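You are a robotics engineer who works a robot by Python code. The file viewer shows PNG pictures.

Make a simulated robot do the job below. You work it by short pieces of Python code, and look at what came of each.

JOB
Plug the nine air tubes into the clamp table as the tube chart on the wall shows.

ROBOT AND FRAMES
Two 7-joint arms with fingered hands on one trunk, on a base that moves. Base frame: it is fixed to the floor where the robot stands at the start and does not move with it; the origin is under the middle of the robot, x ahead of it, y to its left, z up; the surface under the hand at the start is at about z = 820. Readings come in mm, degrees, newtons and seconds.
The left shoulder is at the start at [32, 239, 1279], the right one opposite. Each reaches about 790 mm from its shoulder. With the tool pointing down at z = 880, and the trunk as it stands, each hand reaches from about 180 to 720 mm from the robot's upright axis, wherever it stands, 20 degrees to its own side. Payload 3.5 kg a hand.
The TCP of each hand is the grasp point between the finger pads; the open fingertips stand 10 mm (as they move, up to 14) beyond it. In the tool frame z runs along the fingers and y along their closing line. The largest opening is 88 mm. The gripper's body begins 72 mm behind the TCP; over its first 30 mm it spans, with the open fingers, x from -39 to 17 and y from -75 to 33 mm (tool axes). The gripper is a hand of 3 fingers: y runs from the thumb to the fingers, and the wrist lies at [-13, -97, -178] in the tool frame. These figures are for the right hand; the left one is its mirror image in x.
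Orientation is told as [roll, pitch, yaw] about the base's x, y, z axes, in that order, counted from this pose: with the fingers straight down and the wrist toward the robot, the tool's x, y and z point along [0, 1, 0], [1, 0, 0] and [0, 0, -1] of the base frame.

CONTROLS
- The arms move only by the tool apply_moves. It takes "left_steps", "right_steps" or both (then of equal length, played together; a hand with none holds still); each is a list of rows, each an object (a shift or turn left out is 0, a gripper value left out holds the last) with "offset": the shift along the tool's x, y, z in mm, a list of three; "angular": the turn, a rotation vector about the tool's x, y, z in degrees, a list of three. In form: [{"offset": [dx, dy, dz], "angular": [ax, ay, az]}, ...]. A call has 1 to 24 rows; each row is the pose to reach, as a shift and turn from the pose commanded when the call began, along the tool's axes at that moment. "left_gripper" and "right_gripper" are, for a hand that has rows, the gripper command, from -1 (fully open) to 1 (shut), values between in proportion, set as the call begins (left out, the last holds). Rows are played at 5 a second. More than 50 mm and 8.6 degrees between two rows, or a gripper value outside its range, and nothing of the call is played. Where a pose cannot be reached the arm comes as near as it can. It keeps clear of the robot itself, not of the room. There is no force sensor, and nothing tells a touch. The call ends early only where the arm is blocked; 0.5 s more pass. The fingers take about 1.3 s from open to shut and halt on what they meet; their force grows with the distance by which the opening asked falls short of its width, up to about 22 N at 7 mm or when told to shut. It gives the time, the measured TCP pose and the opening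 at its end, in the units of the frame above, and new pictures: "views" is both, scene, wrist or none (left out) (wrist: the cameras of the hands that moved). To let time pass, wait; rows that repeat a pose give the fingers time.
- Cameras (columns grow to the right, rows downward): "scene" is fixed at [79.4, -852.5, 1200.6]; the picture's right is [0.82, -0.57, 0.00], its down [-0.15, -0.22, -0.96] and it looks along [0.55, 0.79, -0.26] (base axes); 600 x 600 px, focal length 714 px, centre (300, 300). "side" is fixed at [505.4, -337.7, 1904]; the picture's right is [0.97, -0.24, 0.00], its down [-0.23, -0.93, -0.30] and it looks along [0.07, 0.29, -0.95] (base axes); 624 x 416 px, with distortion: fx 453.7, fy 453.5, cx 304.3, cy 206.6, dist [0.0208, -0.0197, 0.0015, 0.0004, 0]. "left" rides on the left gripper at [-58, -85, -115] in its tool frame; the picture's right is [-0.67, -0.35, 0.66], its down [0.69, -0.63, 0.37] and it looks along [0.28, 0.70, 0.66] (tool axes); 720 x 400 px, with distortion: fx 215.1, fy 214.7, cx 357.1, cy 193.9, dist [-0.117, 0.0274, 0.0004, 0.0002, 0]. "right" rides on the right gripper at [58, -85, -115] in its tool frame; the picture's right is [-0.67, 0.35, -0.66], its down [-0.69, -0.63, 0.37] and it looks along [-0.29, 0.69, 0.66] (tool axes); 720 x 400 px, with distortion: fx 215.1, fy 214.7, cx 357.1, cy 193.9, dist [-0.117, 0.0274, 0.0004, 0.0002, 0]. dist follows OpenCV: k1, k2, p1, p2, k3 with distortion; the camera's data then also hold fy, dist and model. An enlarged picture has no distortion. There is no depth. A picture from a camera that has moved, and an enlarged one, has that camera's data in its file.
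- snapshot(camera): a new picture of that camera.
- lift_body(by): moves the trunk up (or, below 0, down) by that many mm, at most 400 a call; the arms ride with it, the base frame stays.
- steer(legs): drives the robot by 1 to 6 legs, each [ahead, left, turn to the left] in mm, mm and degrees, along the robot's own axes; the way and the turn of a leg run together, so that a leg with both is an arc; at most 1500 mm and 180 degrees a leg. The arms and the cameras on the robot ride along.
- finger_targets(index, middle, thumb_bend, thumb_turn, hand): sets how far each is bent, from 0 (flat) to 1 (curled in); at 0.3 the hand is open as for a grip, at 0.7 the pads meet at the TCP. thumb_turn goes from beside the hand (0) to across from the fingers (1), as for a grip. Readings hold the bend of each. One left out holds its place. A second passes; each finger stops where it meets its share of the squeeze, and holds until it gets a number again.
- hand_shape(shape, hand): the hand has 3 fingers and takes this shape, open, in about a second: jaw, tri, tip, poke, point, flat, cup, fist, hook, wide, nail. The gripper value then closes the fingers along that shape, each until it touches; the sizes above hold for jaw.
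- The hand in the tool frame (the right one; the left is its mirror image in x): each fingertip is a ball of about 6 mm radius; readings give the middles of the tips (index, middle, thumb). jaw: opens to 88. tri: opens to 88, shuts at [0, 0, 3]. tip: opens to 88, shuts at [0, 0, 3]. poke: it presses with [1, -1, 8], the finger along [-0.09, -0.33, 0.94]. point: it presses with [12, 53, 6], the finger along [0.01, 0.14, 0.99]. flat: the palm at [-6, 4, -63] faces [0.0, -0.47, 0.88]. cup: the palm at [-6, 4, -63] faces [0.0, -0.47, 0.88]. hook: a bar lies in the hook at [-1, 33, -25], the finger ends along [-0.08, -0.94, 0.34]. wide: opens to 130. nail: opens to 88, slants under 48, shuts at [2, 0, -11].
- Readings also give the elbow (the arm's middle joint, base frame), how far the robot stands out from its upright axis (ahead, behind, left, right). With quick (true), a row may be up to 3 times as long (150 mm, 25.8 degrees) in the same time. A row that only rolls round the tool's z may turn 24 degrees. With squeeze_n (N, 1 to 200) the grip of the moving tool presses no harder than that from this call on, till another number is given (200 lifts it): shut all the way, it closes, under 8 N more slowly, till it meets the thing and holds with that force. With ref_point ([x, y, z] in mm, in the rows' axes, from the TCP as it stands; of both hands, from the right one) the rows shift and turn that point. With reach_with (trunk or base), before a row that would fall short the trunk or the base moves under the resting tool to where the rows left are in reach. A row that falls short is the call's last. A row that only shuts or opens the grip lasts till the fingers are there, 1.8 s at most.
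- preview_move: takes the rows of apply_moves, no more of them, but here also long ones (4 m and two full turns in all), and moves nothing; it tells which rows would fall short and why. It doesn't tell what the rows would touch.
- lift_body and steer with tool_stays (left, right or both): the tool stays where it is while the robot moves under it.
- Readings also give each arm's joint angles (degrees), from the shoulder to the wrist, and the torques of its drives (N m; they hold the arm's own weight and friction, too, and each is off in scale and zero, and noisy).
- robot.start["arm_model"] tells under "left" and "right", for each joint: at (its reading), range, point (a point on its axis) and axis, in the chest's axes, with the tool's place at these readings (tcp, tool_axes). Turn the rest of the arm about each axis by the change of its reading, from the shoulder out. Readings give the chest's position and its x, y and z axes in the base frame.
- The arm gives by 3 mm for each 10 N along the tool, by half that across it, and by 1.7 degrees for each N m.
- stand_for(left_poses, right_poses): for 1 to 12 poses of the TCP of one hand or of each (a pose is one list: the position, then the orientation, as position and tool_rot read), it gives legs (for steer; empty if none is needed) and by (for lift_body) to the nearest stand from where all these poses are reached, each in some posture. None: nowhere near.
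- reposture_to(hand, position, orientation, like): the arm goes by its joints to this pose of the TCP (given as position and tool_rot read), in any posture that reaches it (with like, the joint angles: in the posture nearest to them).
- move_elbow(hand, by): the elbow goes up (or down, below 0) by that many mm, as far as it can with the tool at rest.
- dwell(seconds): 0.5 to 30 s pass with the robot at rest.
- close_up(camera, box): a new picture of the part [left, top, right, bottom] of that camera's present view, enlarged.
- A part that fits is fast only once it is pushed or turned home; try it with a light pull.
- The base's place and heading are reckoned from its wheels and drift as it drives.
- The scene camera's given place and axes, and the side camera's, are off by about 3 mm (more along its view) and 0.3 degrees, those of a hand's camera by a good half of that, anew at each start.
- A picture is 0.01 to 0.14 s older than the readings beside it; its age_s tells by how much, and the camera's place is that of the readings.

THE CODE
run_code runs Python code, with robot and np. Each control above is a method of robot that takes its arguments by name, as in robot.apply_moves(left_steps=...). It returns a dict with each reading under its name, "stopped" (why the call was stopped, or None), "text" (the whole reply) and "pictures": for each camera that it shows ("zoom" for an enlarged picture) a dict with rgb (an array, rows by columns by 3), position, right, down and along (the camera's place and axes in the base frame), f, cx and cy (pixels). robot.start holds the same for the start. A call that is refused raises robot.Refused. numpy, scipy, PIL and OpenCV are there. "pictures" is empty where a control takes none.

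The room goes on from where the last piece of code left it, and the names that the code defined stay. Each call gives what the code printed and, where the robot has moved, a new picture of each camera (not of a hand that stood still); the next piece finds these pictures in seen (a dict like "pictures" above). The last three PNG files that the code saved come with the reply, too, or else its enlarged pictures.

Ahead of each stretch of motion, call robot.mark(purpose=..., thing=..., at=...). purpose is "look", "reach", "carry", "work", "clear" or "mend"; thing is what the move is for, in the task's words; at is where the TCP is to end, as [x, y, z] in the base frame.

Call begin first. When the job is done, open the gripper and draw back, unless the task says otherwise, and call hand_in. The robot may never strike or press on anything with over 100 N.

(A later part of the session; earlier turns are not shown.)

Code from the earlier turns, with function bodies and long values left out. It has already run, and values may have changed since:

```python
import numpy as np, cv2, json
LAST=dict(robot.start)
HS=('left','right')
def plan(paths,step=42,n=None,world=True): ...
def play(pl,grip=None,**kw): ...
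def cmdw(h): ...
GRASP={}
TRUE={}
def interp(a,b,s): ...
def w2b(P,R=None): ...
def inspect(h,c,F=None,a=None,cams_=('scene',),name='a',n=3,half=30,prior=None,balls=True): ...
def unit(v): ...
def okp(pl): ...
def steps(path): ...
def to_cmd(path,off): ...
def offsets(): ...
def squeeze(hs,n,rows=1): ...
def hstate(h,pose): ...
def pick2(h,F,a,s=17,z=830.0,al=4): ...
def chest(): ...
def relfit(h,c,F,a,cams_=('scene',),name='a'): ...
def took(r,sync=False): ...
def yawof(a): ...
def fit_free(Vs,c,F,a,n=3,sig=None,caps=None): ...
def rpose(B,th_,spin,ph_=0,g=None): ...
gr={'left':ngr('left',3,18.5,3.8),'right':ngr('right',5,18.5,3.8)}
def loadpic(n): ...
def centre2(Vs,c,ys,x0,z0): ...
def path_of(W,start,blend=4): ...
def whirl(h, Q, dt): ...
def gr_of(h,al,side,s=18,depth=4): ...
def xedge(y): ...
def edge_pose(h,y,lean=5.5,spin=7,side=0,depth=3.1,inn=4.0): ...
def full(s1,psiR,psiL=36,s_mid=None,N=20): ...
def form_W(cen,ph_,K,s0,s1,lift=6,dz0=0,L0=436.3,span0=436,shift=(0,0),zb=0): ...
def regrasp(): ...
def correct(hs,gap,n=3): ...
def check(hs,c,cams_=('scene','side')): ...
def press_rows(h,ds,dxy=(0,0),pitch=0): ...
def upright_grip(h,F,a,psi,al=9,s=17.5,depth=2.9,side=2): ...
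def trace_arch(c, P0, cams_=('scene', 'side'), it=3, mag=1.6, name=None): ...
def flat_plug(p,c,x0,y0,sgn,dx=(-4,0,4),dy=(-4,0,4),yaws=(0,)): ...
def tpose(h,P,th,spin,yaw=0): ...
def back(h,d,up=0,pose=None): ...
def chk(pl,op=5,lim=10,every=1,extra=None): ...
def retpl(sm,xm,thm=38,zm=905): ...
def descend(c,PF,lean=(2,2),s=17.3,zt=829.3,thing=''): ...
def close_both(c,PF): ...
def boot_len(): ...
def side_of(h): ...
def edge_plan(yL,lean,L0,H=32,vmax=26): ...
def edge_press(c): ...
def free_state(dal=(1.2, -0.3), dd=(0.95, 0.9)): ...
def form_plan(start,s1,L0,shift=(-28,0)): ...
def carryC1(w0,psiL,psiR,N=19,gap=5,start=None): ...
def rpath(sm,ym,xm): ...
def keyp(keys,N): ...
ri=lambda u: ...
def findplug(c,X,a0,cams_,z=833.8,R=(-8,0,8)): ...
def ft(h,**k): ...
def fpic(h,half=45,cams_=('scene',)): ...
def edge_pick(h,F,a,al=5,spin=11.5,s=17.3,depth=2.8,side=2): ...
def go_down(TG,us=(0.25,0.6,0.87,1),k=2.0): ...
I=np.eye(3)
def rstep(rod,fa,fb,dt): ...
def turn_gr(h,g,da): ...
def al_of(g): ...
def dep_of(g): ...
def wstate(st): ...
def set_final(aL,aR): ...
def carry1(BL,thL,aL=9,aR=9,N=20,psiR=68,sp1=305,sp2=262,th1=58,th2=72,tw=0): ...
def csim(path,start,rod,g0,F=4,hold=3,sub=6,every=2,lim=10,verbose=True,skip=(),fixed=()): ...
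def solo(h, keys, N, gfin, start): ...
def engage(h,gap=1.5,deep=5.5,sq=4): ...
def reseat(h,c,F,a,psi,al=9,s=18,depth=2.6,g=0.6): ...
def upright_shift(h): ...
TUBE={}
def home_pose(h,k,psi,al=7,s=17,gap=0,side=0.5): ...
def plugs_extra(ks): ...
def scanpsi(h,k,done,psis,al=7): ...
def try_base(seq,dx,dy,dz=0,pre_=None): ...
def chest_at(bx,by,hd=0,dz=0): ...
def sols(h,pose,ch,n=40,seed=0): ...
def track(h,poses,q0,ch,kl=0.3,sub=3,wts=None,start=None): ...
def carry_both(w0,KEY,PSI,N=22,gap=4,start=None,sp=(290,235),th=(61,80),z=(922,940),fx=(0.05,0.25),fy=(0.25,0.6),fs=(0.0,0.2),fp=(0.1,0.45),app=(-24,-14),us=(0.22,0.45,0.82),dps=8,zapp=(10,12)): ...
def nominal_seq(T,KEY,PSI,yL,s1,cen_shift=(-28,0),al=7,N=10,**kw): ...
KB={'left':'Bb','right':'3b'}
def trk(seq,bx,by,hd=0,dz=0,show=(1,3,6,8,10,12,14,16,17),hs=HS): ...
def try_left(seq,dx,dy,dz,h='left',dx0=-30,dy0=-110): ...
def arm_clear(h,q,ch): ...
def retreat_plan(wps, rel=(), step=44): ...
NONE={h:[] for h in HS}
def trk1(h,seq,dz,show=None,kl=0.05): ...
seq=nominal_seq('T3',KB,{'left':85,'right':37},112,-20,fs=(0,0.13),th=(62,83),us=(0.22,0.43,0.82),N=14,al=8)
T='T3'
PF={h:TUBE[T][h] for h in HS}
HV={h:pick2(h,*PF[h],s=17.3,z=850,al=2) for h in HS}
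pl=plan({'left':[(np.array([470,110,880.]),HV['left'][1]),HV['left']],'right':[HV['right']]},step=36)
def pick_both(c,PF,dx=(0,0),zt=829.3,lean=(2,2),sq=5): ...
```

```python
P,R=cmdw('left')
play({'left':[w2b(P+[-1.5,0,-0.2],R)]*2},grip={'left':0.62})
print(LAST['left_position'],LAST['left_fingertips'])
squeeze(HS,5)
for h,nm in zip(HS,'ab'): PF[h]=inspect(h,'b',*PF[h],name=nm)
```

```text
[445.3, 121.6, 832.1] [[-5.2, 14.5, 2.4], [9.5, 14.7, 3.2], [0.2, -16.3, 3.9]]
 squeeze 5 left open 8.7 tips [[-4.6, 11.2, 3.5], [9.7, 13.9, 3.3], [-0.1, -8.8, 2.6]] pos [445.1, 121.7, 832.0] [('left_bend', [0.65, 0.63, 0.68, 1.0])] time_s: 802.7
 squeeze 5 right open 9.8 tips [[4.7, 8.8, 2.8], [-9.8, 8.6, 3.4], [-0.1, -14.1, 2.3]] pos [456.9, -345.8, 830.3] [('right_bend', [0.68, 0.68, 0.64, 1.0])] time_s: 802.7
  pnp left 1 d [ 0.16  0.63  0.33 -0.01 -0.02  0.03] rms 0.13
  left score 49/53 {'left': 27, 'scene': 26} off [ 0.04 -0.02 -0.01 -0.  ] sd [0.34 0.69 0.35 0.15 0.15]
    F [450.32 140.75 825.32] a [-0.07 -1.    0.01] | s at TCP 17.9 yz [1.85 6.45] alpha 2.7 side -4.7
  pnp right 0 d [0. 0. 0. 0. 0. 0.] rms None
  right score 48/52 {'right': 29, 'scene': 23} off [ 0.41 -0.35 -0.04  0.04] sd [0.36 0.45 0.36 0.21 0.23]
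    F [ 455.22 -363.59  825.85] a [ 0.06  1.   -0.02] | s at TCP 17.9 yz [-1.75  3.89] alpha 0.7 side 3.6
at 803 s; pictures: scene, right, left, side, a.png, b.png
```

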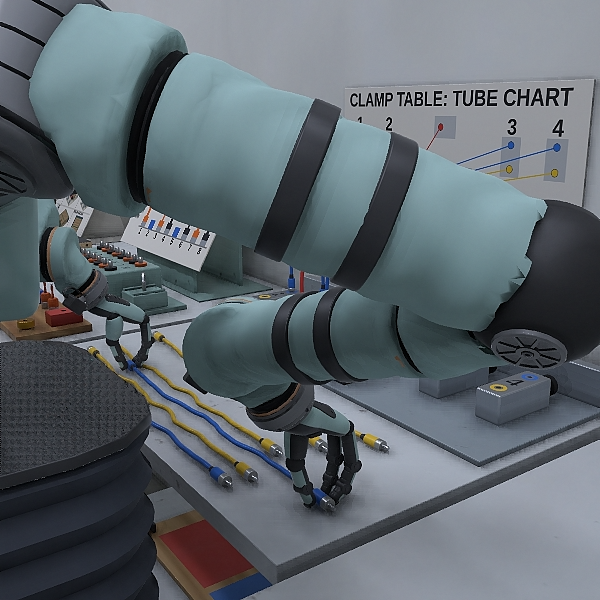

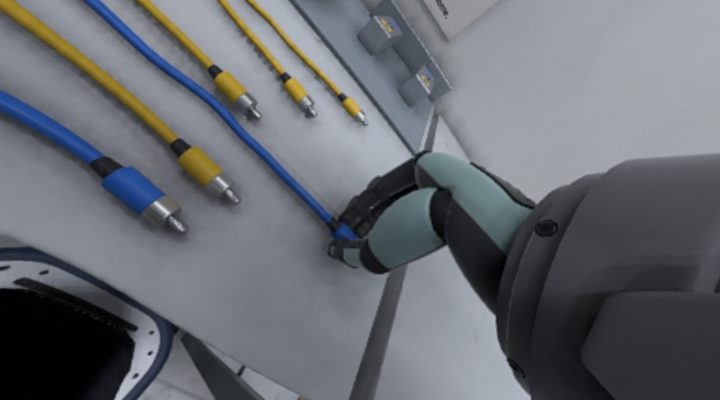

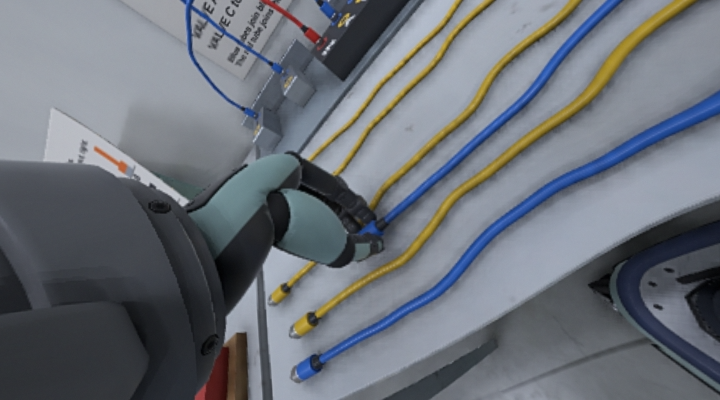

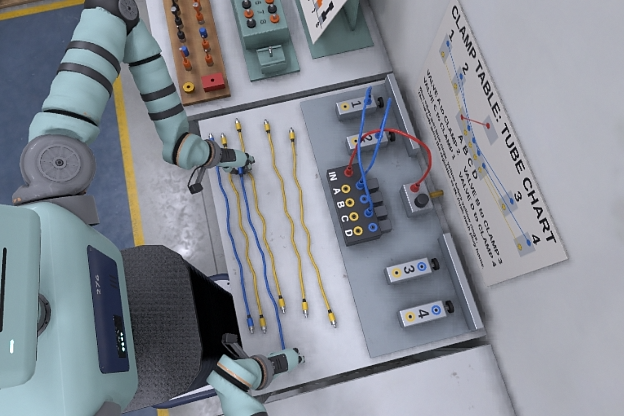

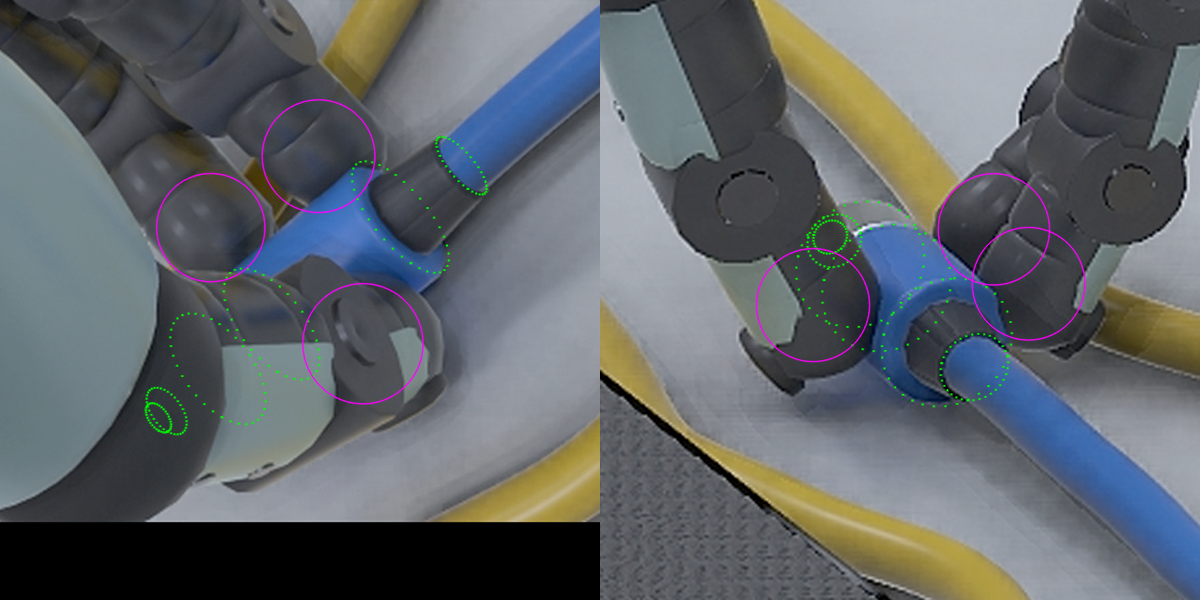

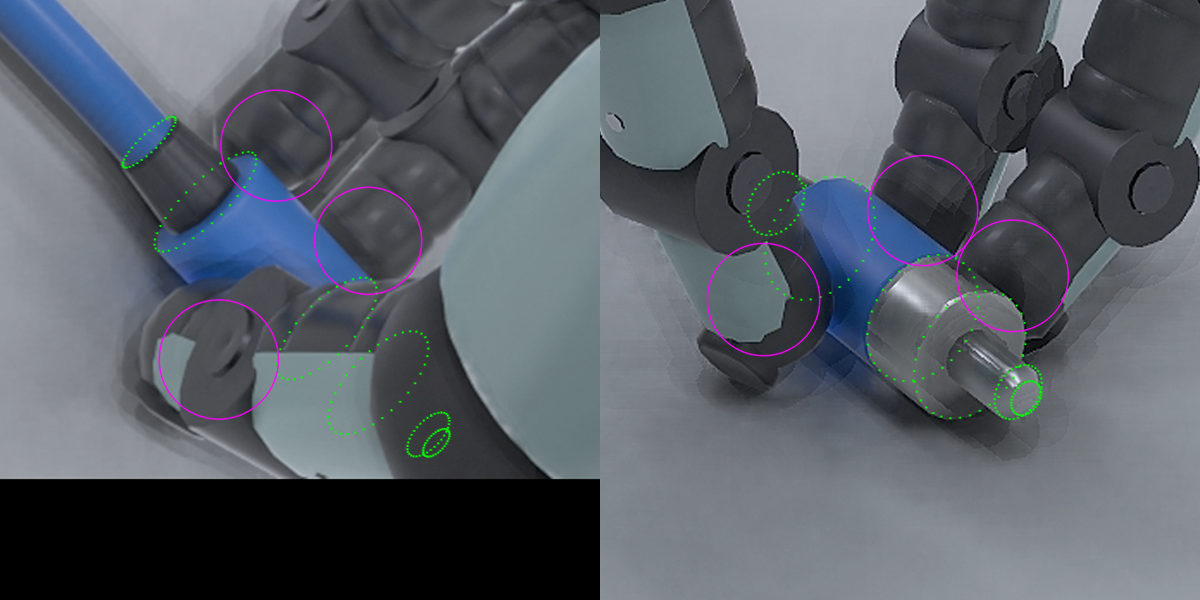

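```python
robot.mark(purpose='mend',thing='blue tube B-3, left plug',at=[445.,100.,829.])
Pl,Rl=cmdw('left');Pr,Rr=cmdw('right');zl=TRUE['left'][0][2];print(Pl,zl)
L=[(np.r_[Pl[:2]+d,z],Rl) for d,z in (((0,0),zl+2),((0,-4),zl+3),((-1,-13),zl+3),((-2,-20),zl+2),((-2,-22),zl+0.3))]
Rr_=[(Pr+[0,y,z],Rr) for y,z in ((0,2),(-4,3.5),(-13,3.5),(-20,2),(-22,0.6))]
play({'left':[w2b(*p) for p in L],'right':[w2b(*p) for p in Rr_]},squeeze_n=5)
P,R=cmdw('left')
play({'left':[w2b(P,R),w2b(P+[1.5,0,0],R),w2b(np.r_[P[0]+1.5,P[1],829.3],R)]},grip={'left':0.57})
F,a=PF['left'];F,a,d=relfit('left','b',F+[-2,-22,0.4],a,name='a');PF['left']=(F,a)
```

```text
[444.29 122.19 829.1 ] 831.8477535517499
  left score 67/79 s17.5 in tool [-0.8 -0.4  4.2] a [-1.   -0.01 -0.05] tcp [445.21 101.56 829.84]
at 806 s; pictures: scene, right, left, side, a.png
```

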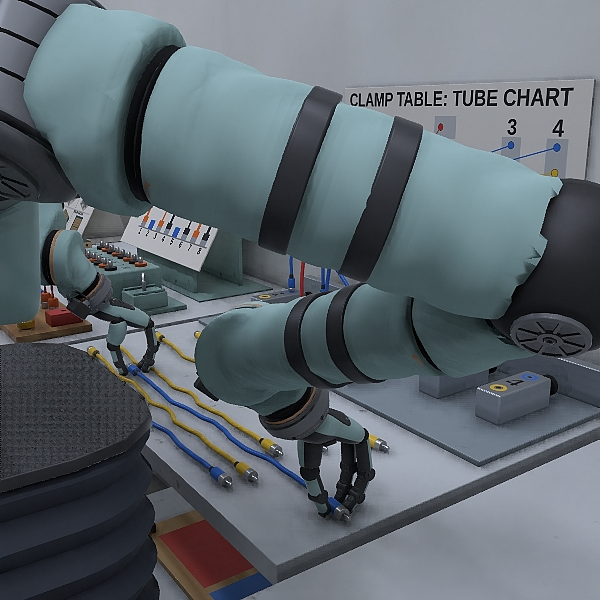

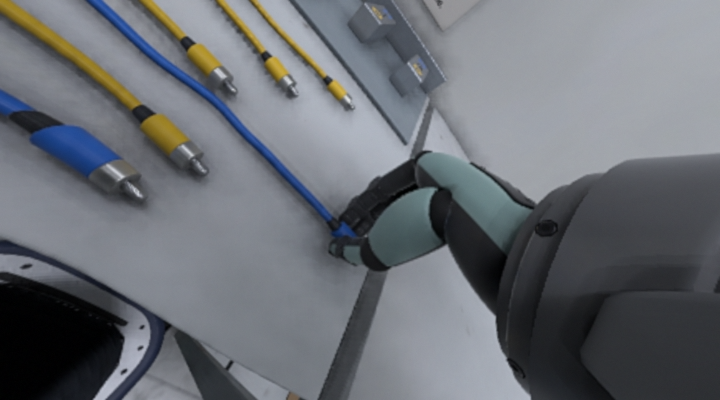

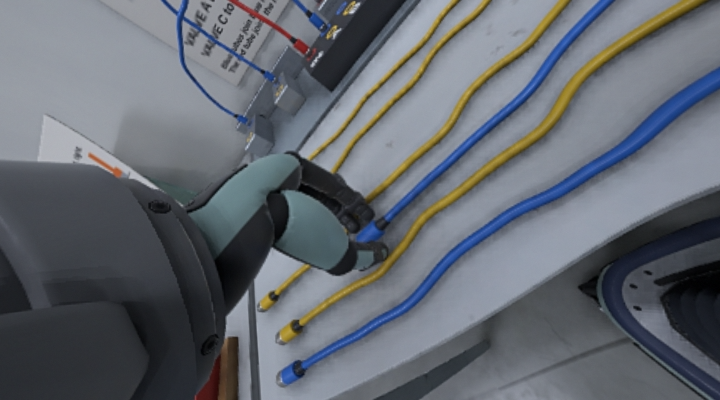

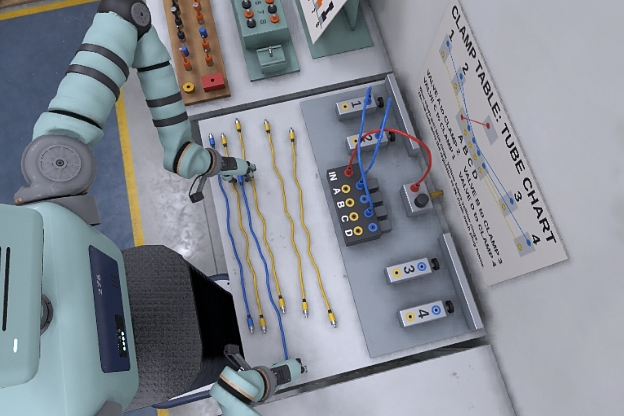

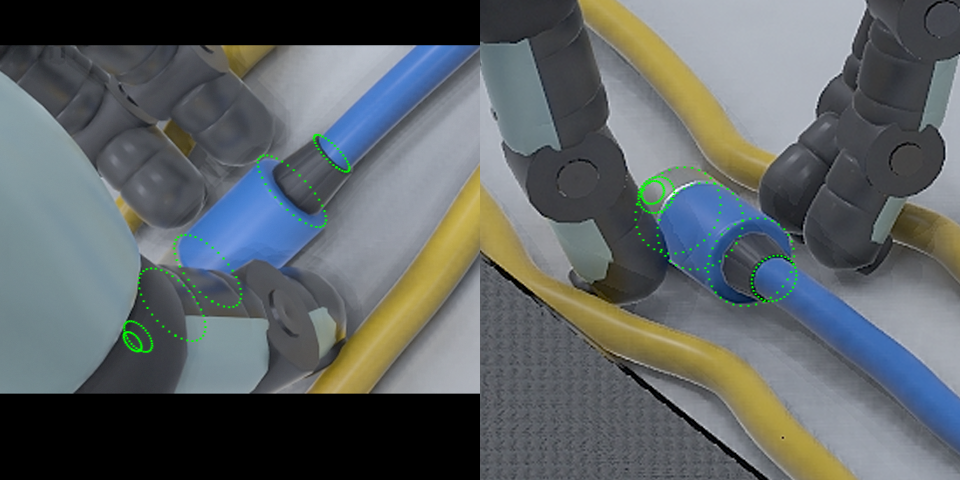

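```python
squeeze(['left'],5)
PF['left']=inspect('left','b',*PF['left'],name='a');inspect('right','b',name='b')
L0=boot_len();print(L0)
E,path=edge_plan(110,(6.5,6.5),L0);o_=offsets();print({h:o_[h][0].round(1) for h in HS},steps({h:[TRUE[h]]+path[h] for h in HS}),len(path['left']))
off={h:(np.r_[np.clip(o_[h][0][:2],-2,2)*0.6,-0.5],I) for h in HS};plE=to_cmd(path,off);print(okp(plE)[0],E['left'][0],E['right'][0])
```

```text
squeeze 5 left open 2.3 tips [[-6.4, 10.3, 5.5], [8.6, 10.2, 3.8], [0.3, -12.3, 4.7]] pos [443.2, 100.2, 831.7] [('left_bend', [0.64, 0.66, 0.68, 1.0])] time_s: 807.0
  pnp left 1 d [ 0.03  0.29 -0.02 -0.    0.    0.02] rms 0.06
  left score 42/57 {'left': 26, 'scene': 31} off [ 0.26  0.3   0.03 -0.03] sd [0.36 0.7  0.36 0.21 0.18]
    F [444.67 118.   825.67] a [ 0.03 -1.    0.  ] | s at TCP 17.1 yz [-0.32  5.7 ] alpha 2.5 side 0.5
  pnp right 0 d [0. 0. 0. 0. 0. 0.] rms None
  right score 48/52 {'right': 28, 'scene': 24} off [ 0.16 -0.2  -0.01  0.02] sd [0.37 0.45 0.37 0.24 0.26]
    F [ 455.7  -385.15  825.78] a [ 0.09  1.   -0.02] | s at TCP 17.8 yz [-0.98  4.23] alpha 0.5 side 5.7
435.51520432591474
{'left': array([-1.6, -0.5, -2.2]), 'right': array([0. , 0.1, 0.3])} {'left': (np.float64(24.3), np.float64(1.1)), 'right': (np.float64(22.5), np.float64(1.1))} 14
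True [646.18 109.18 835.9 ] [ 644.44 -357.23  835.9 ]
at 807 s; pictures: scene, left, side, a.png, b.png
```

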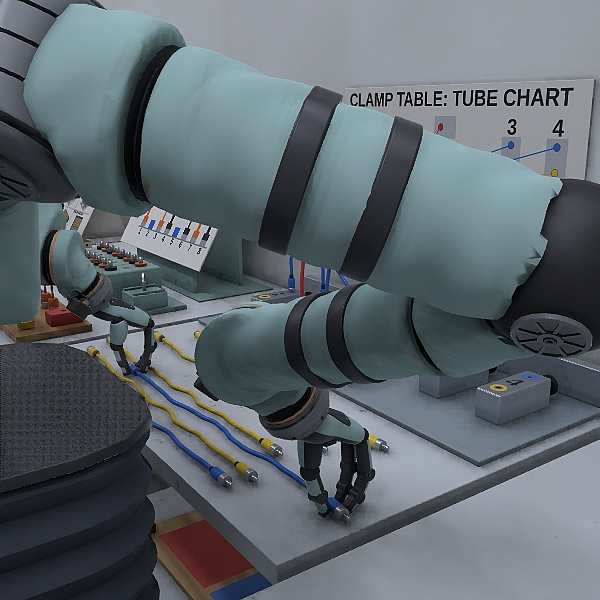

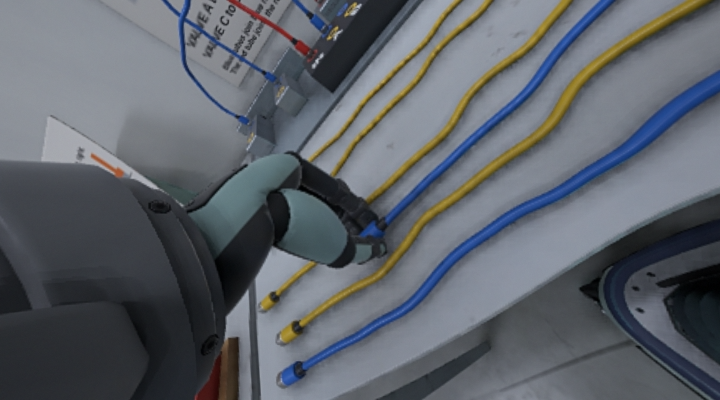

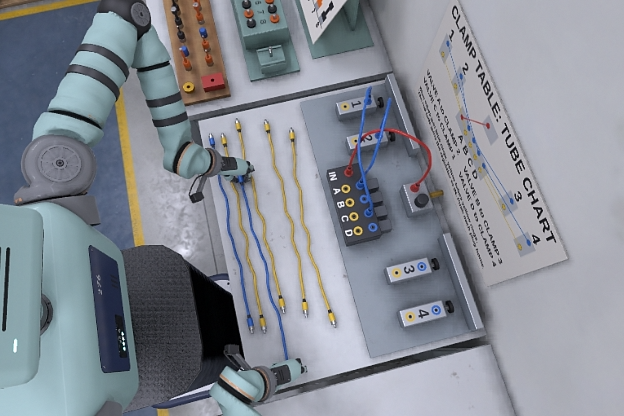

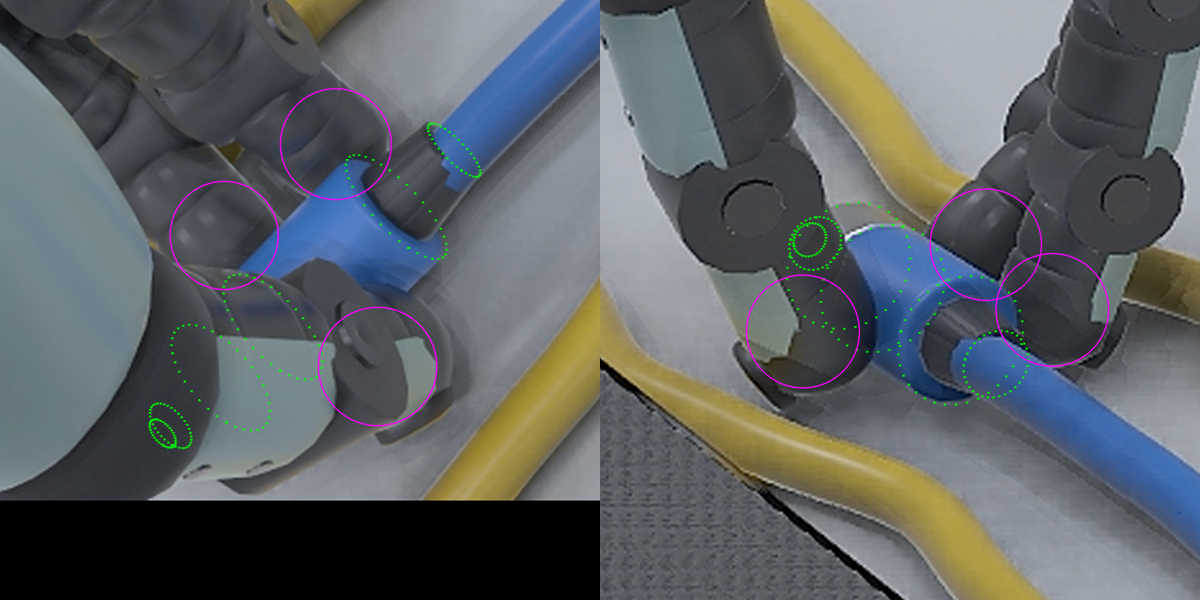

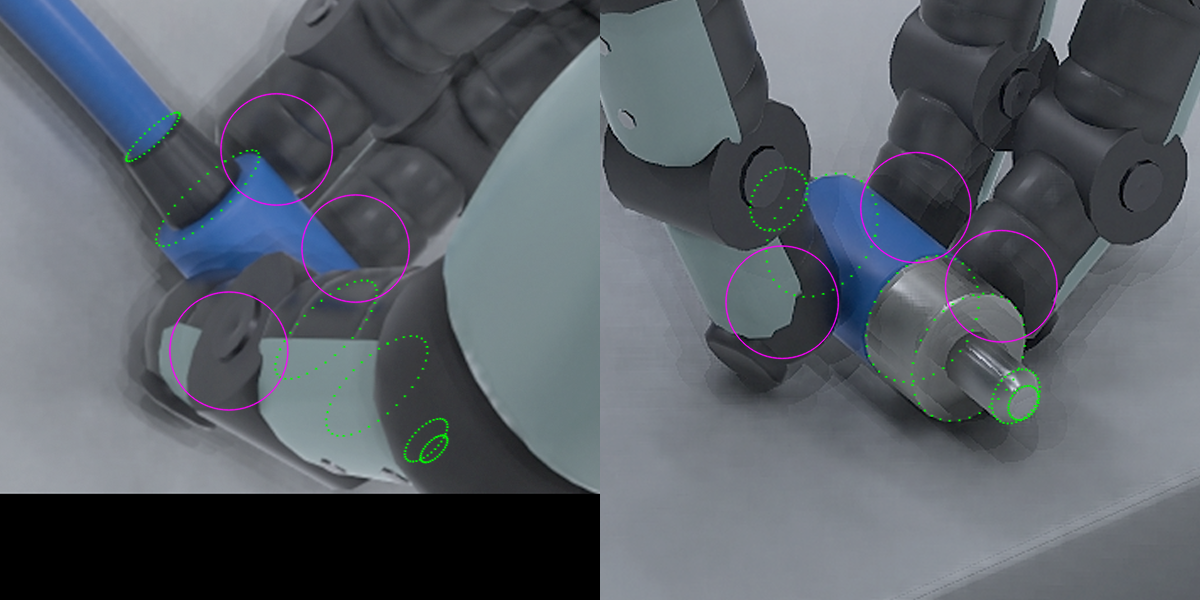

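```python
robot.mark(purpose='carry',thing='blue tube B-3',at=[float(v) for v in E['right'][0]])
play({h:[w2b(np.r_[cmdw(h)[0][:2],z],cmdw(h)[1]) for z in (832,835)] for h in HS},squeeze_n=4)
for h,nm in zip(HS,'ab'): inspect(h,'b',name=nm);print(LAST[h+'_fingertips'],LAST[h+'_opening'])
```

```text
pnp left 2 d [ 0.11 -0.85 -0.22  0.01  0.01 -0.04] rms 0.41
  left score 53/64 {'left': 29, 'scene': 35} off [ 0.16  0.4   0.05 -0.02] sd [0.34 0.66 0.35 0.17 0.16]
    F [442.99 117.88 830.17] a [ 0.03 -1.   -0.  ] | s at TCP 17.2 yz [-0.46  4.91] alpha 2.0 side 1.0
[[-4.9, 10.0, 4.6], [9.6, 10.3, 3.1], [0.0, -10.7, 2.8]] 6.2
  pnp right 0 d [0. 0. 0. 0. 0. 0.] rms None
  right score 49/53 {'right': 28, 'scene': 25} off [ 1.15 -0.95 -0.12  0.12] sd [0.37 0.45 0.37 0.24 0.26]
    F [ 454.76 -386.06  830.39] a [ 0.1   1.   -0.03] | s at TCP 17.7 yz [-1.64  4.07] alpha 0.2 side 6.0
[[4.7, 8.8, 2.8], [-9.3, 8.1, 4.7], [0.0, -12.4, 1.6]] 8.4
at 808 s; pictures: scene, right, left, side, a.png, b.png
```

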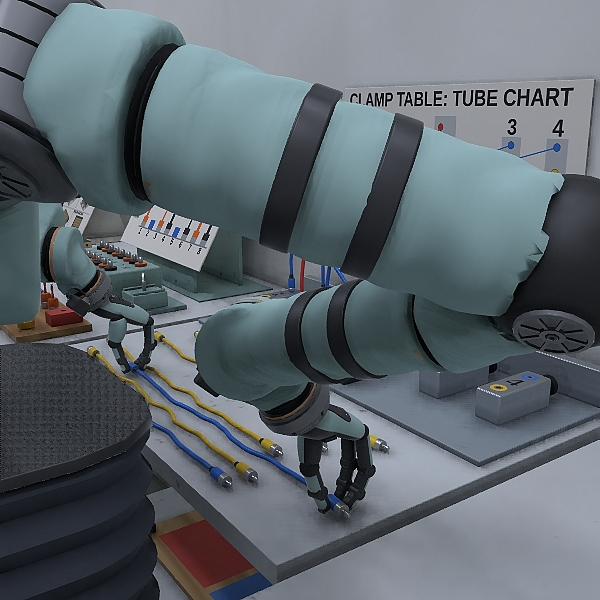

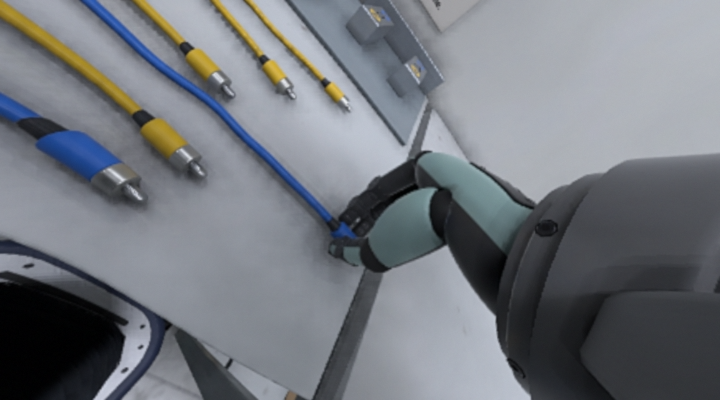

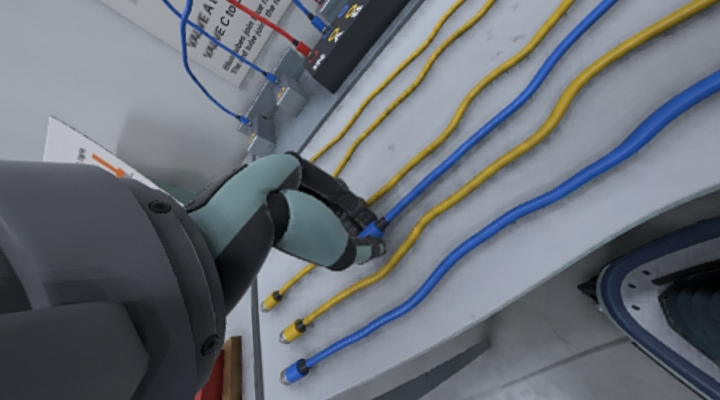

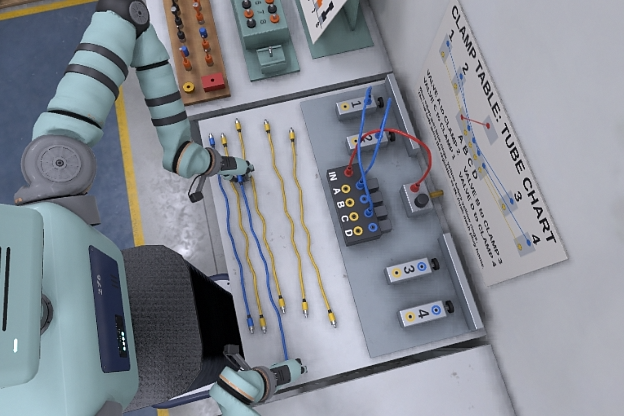

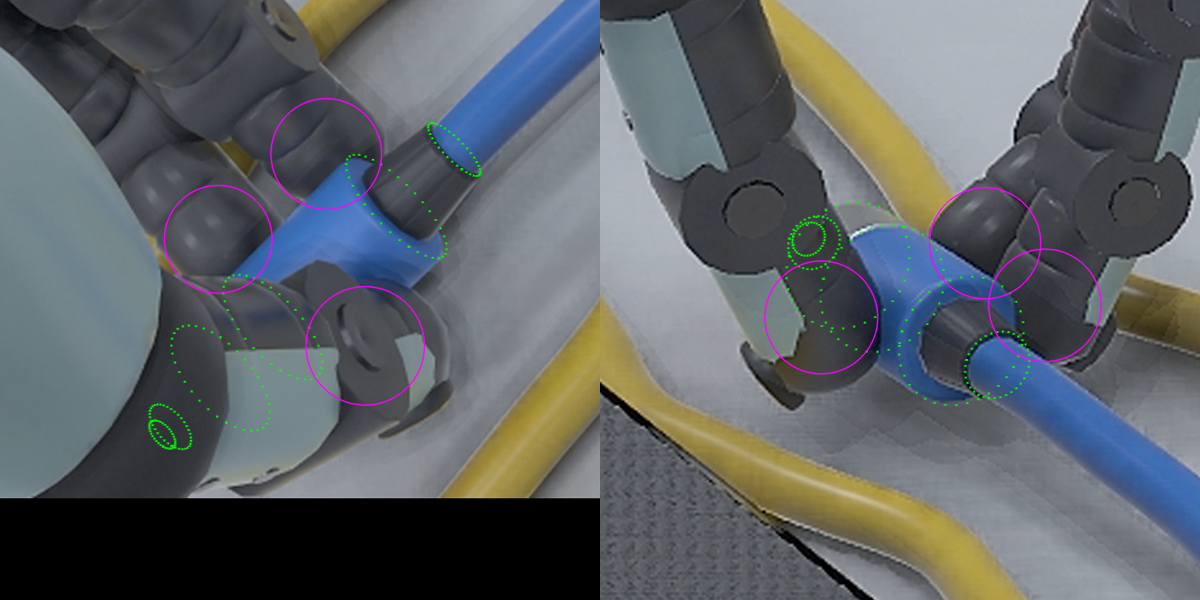

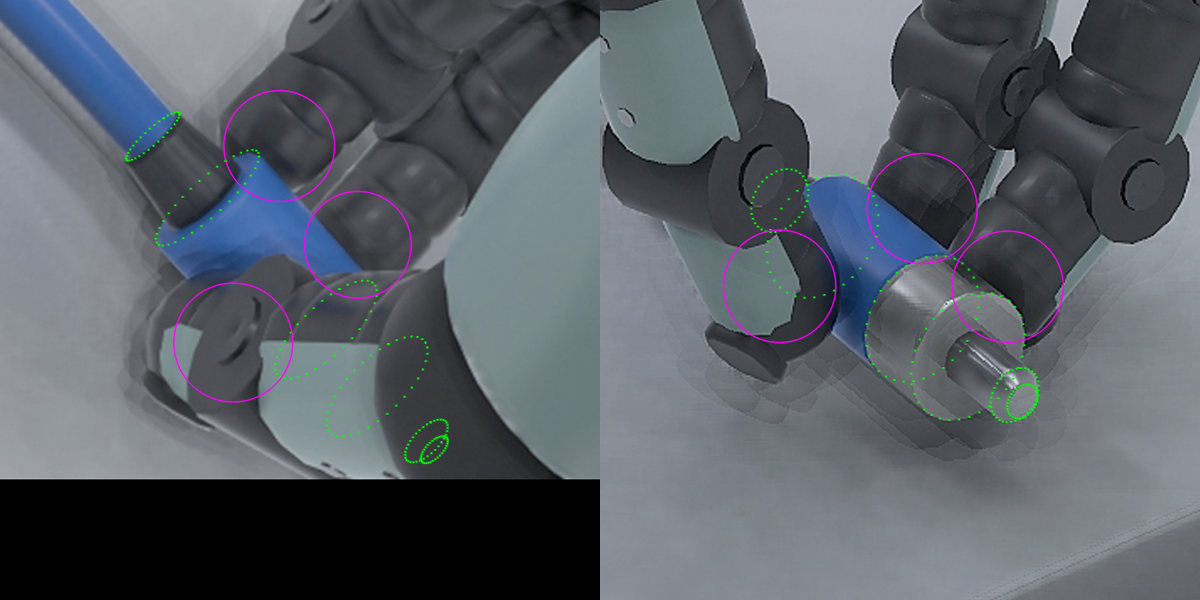

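```python
def edge_plan(yL,lean,L0,H=32,vmax=36,z0=3):
    for h in HS: gr[h]=GRASP[h]
    st={h:TRUE[h] for h in HS};E={};sd={h:float(np.clip(side_of(h)*0.8,0.5,5)) for h in HS};yb={'left':yL-17,'right':yL-17-(L0-0.8)}
    for h,l in zip(HS,lean):
        e=edge_pose(h,0,lean=l,spin=11.5,side=sd[h],depth=2.1,inn=3.3);E[h]=edge_pose(h,yb[h]-hstate(h,e)[0][1],lean=l,spin=11.5,side=sd[h],depth=2.1,inn=3.3)
        Ft,at=gr[h];E[h]=(E[h][0]-E[h][1][:,1]*((Ft-at*Ft[0]/at[0])[1]+0.6)*0.6,E[h][1])
    B0={h:hstate(h,st[h])[0] for h in HS};B1={h:hstate(h,E[h])[0] for h in HS};D=max(np.linalg.norm((B1[h]-B0[h])[:2]) for h in HS);n=max(1,int(np.ceil(D/vmax))-1)
    w=np.r_[0,0.08,0.5,np.ones(n),0.45,0.06,0];us=np.cumsum(w)/w.sum();zs=[826+max(z0+4,8),826+H*0.65,826+H]+[826+H+1]*(n-1)+[826+H]+[826+H*0.75+3,826+16,0];path={h:[] for h in HS}
    for i,(u,z) in enumerate(zip(us,zs)):
        Bs={h:B0[h]+(B1[h]-B0[h])*u for h in HS};c_=(Bs['left']+Bs['right'])/2;d=unit((Bs['left']-Bs['right'])*[1,1,0]);k=min(1,(i+1)/(len(us)-3))
        for h in HS:
            sg=1 if h=='left' else -1;R=interp((np.zeros(3),st[h][1]),(np.zeros(3),E[h][1]),k)[1];Bb=c_+sg*d*(L0-min(1.2,0.6*(i+1)))/2;Bb[2]=z
            path[h].append((Bb-R@(gr[h][0]+34*gr[h][1]),R))
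    for h in HS: path[h][-1]=(E[h][0]+[0,0,3.6],E[h][1])
    return E,path
L0=boot_len();E,path=edge_plan(110,(6.5,6.5),min(L0,435.5),z0=8);o_=offsets();print(L0,{h:o_[h][0].round(1) for h in HS},steps({h:[TRUE[h]]+path[h] for h in HS}),len(path['left']))
off={'left':(np.array([-0.5,-0.4,-0.5]),I),'right':(np.array([0.4,-0.6,-0.5]),I)};plE=to_cmd(path,off);assert okp(plE)[0]
play(plE,squeeze_n=4)
for h,nm in zip(HS,'ab'): inspect(h,'b',name=nm);print(TRUE[h][0]-E[h][0])
```

```text
436.3463349800897 {'left': array([-0.3, -0.3, -0. ]), 'right': array([0.2, 1.2, 1. ])} {'left': (np.float64(33.3), np.float64(1.6)), 'right': (np.float64(30.8), np.float64(1.7))} 11
  pnp left 5 d [ 0.93 -1.34  0.6  -0.04 -0.   -0.05] rms 0.39
  left score 56/63 {'left': 29, 'scene': 34} off [ 0.02  0.05  0.06 -0.03] sd [0.34 0.33 0.27 0.2  0.15]
    F [646.85 127.02 834.85] a [ 0.01 -1.   -0.04] | s at TCP 16.8 yz [-0.55  5.11] alpha 4.1 side 0.5
[0.41 0.42 3.35]
  pnp right 2 d [-0.23 -1.64 -0.82  0.    0.01 -0.01] rms 0.15
  right score 47/51 {'right': 28, 'scene': 23} off [ 0.05 -0.09  0.    0.01] sd [0.47 0.46 0.34 0.44 0.33]
    F [ 644.33 -377.28  834.81] a [ 0.03  1.   -0.05] | s at TCP 17.5 yz [-1.66  4.01] alpha 3.3 side 6.3
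[ 0.65 -1.94  2.17]
at 811 s; pictures: scene, right, left, side, a.png, b.png
```

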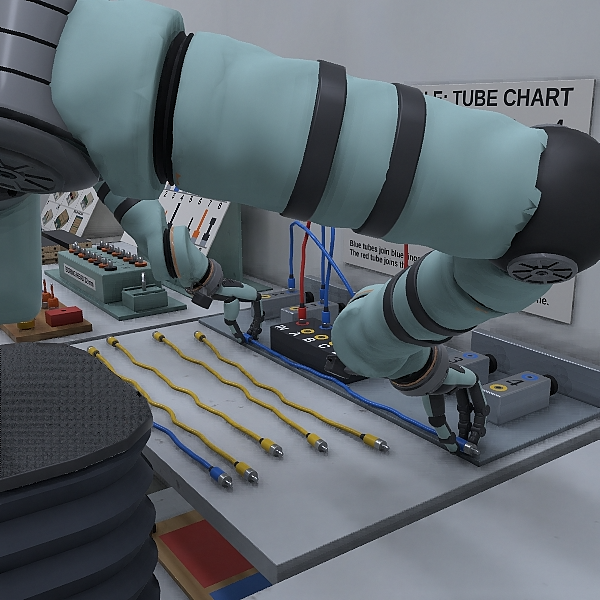

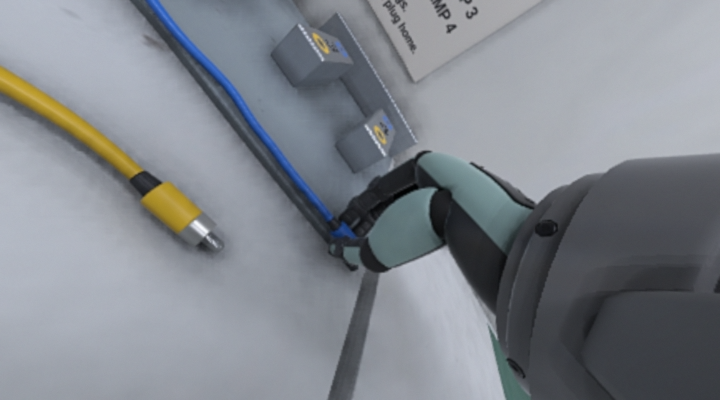

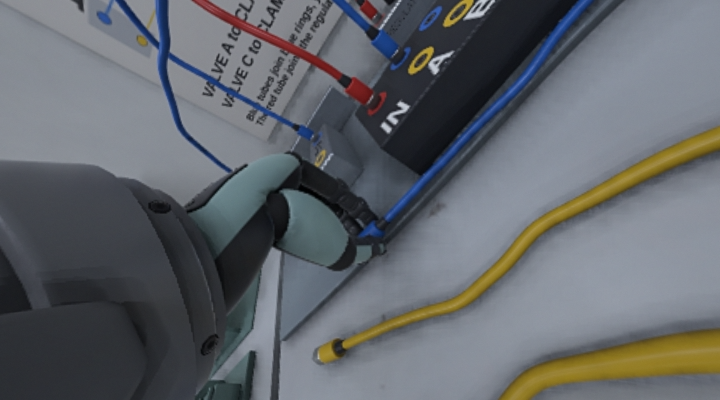

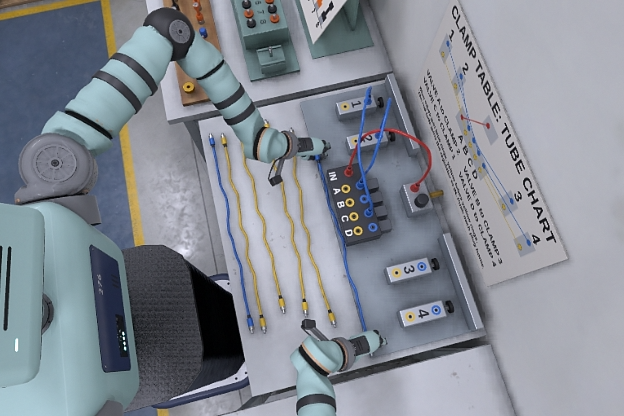

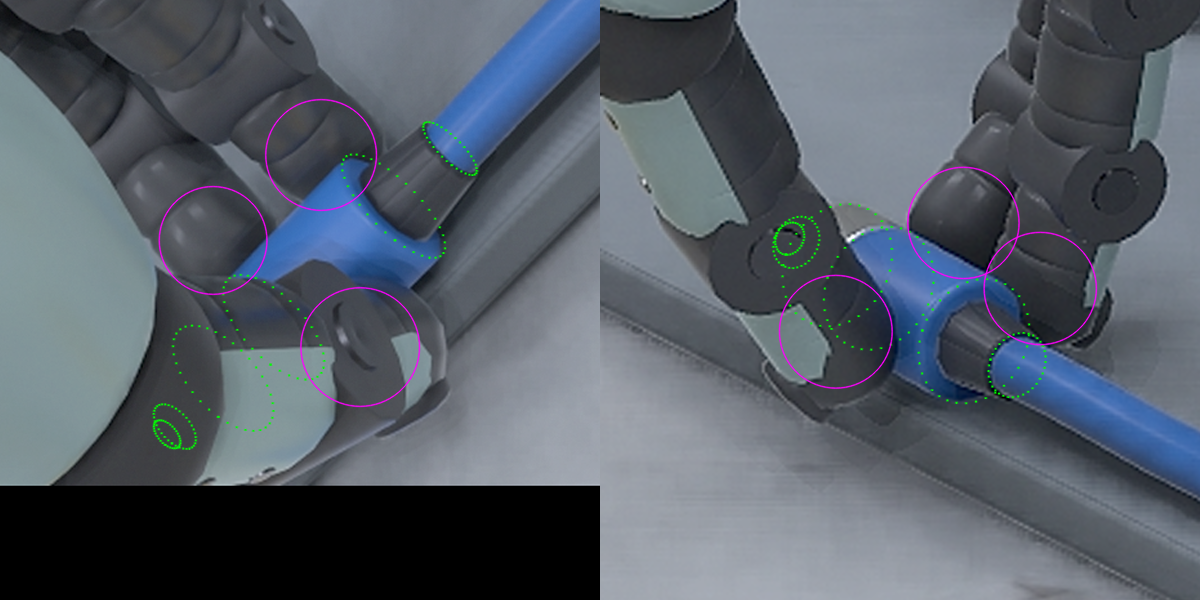

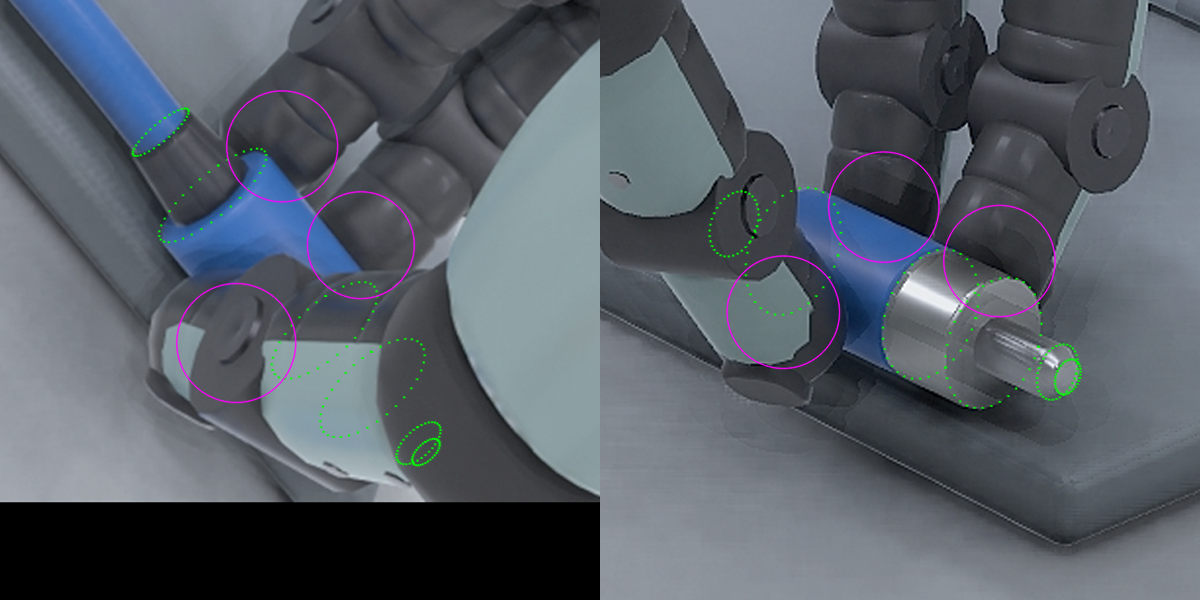

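```python
def edge_seat(c,dz=(-7.5,-6),sq=4):
    robot.mark(purpose='work',thing='seat the plugs in the fingers',at=[float(v) for v in E['right'][0]])
    rows={}
    for h,d in zip(HS,dz):
        P,R=cmdw(h);z0=P[2]-(TRUE[h][0][2]-E[h][0][2]);rows[h]=[w2b(np.r_[P[:2],z0+k],R) for k in (0,d*0.5,d*0.85,d,d*0.5,1,4.2)]
    play(rows,squeeze_n=sq)
    for h,nm in zip(HS,'ab'): inspect(h,c,name=nm)
edge_seat('b',dz=(-7.5,-6.5));print(LAST['time_s'])
```

```text
pnp left 6 d [-0.05 -0.14 -0.54 -0.03  0.02 -0.05] rms 0.4
  left score 55/63 {'left': 29, 'scene': 34} off [-0.03 -0.02 -0.01  0.03] sd [0.34 0.32 0.27 0.2  0.15]
    F [646.79 126.58 835.3 ] a [-0.01 -1.    0.01] | s at TCP 16.7 yz [-0.06  4.33] alpha 7.3 side 0.0
  pnp right 2 d [ 0.04 -1.1  -0.34  0.02  0.01 -0.02] rms 0.25
  right score 46/51 {'right': 28, 'scene': 23} off [ 0.11 -0.09 -0.01  0.01] sd [0.47 0.46 0.34 0.44 0.32]
    F [ 643.02 -378.33  837.57] a [ 0.05  1.   -0.02] | s at TCP 17.7 yz [-1.07  3.02] alpha 4.6 side 7.6
812.5
at 813 s; pictures: scene, side, a.png, b.png
```

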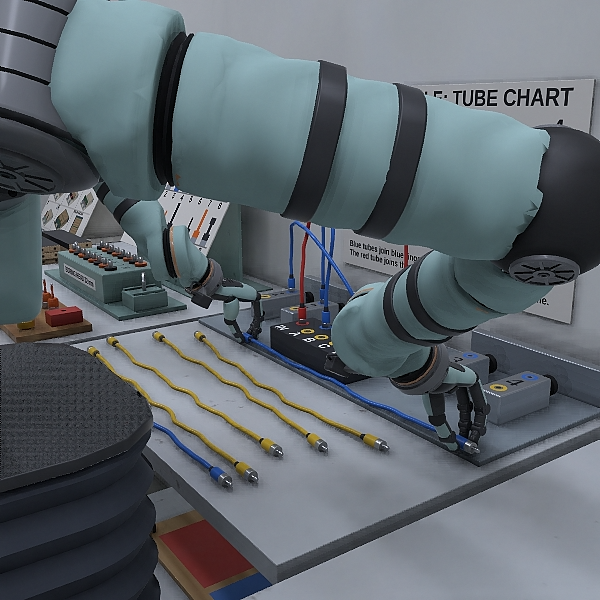

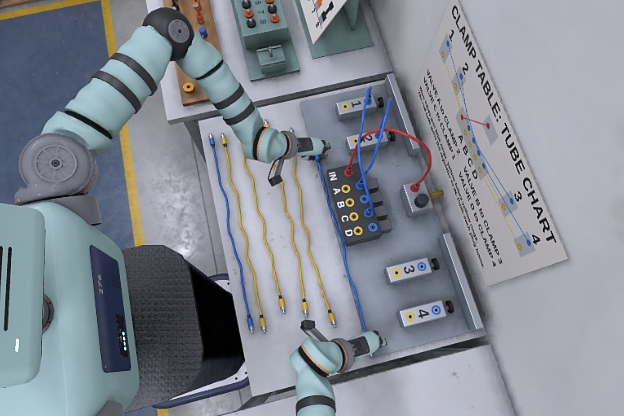

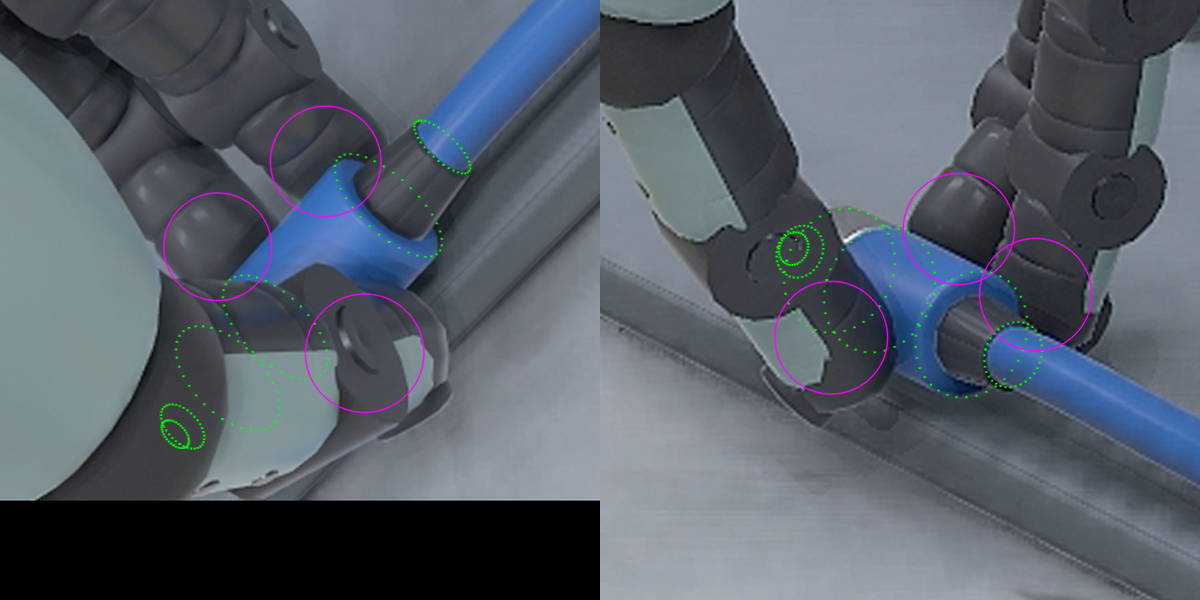

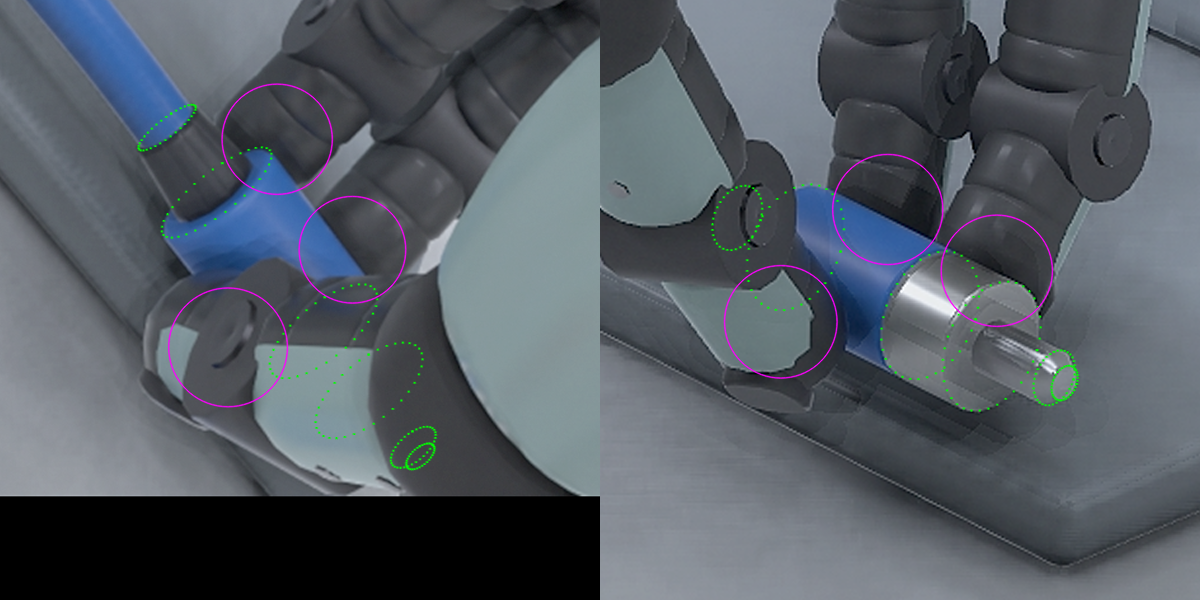

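```python
def edge_regrip(c,hs=HS,al=(7,7),depth=2.7,spin=13.5,g=0.6):
    robot.mark(purpose='work',thing='seat the plugs in the fingers',at=[float(v) for v in cmdw(hs[-1])[0]])
    o=offsets();r1={};TG={};PFn={}
    for h,l in zip(hs,al):
        P,R=TRUE[h];Ft,at=GRASP[h];F=P+R@Ft;a=R@at;G=F+17.3*a;dz=833.9-G[2];a=unit(a*[0.7,1,0]);F=G+[0,0,dz]-17.3*a;PFn[h]=(F,a)
        Pc,Rc=cmdw(h);r1[h]=(Pc+[0,0,dz-0.2],Rc);Pg,Rg=edge_pick(h,F,a,al=l,spin=spin,depth=depth,side=1.0);TG[h]=(Pg+np.r_[np.clip(o[h][0][:2],-2,2)*0.8,np.clip(o[h][0][2],-1,1)*0.8],Rg)
    if max(abs(r1[h][0][2]-cmdw(h)[0][2]) for h in hs)>0.8: play({h:[w2b(*r1[h])] for h in hs})
    play({h:[w2b(*r1[h]),w2b(*interp(r1[h],TG[h],0.6)),w2b(*TG[h])] for h in hs},grip={h:g for h in hs})
    for h,nm in zip(hs,'ab'): F,a,d=relfit(h,c,*PFn[h],name=nm);PFn[h]=(F,a);print('    F',F,'edge',round(F[0]+17*a[0]-xedge(F[1]),1))
    return PFn
PF=edge_regrip('b');print(LAST['time_s'])
```

```text
left score 62/74 s17.5 in tool [-0.6 -0.3  2.9] a [-0.99  0.03 -0.13] tcp [646.79 109.51 836.77]
    F [647.15 126.74 833.63] edge 4.1
  right score 59/68 s17.5 in tool [0.5 2.2 4.6] a [ 0.99  0.02 -0.11] tcp [ 643.32 -359.55  837.39]
    F [ 646.02 -377.14  833.63] edge 5.4
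814.9
at 815 s; pictures: scene, right, left, side, a.png, b.png
```

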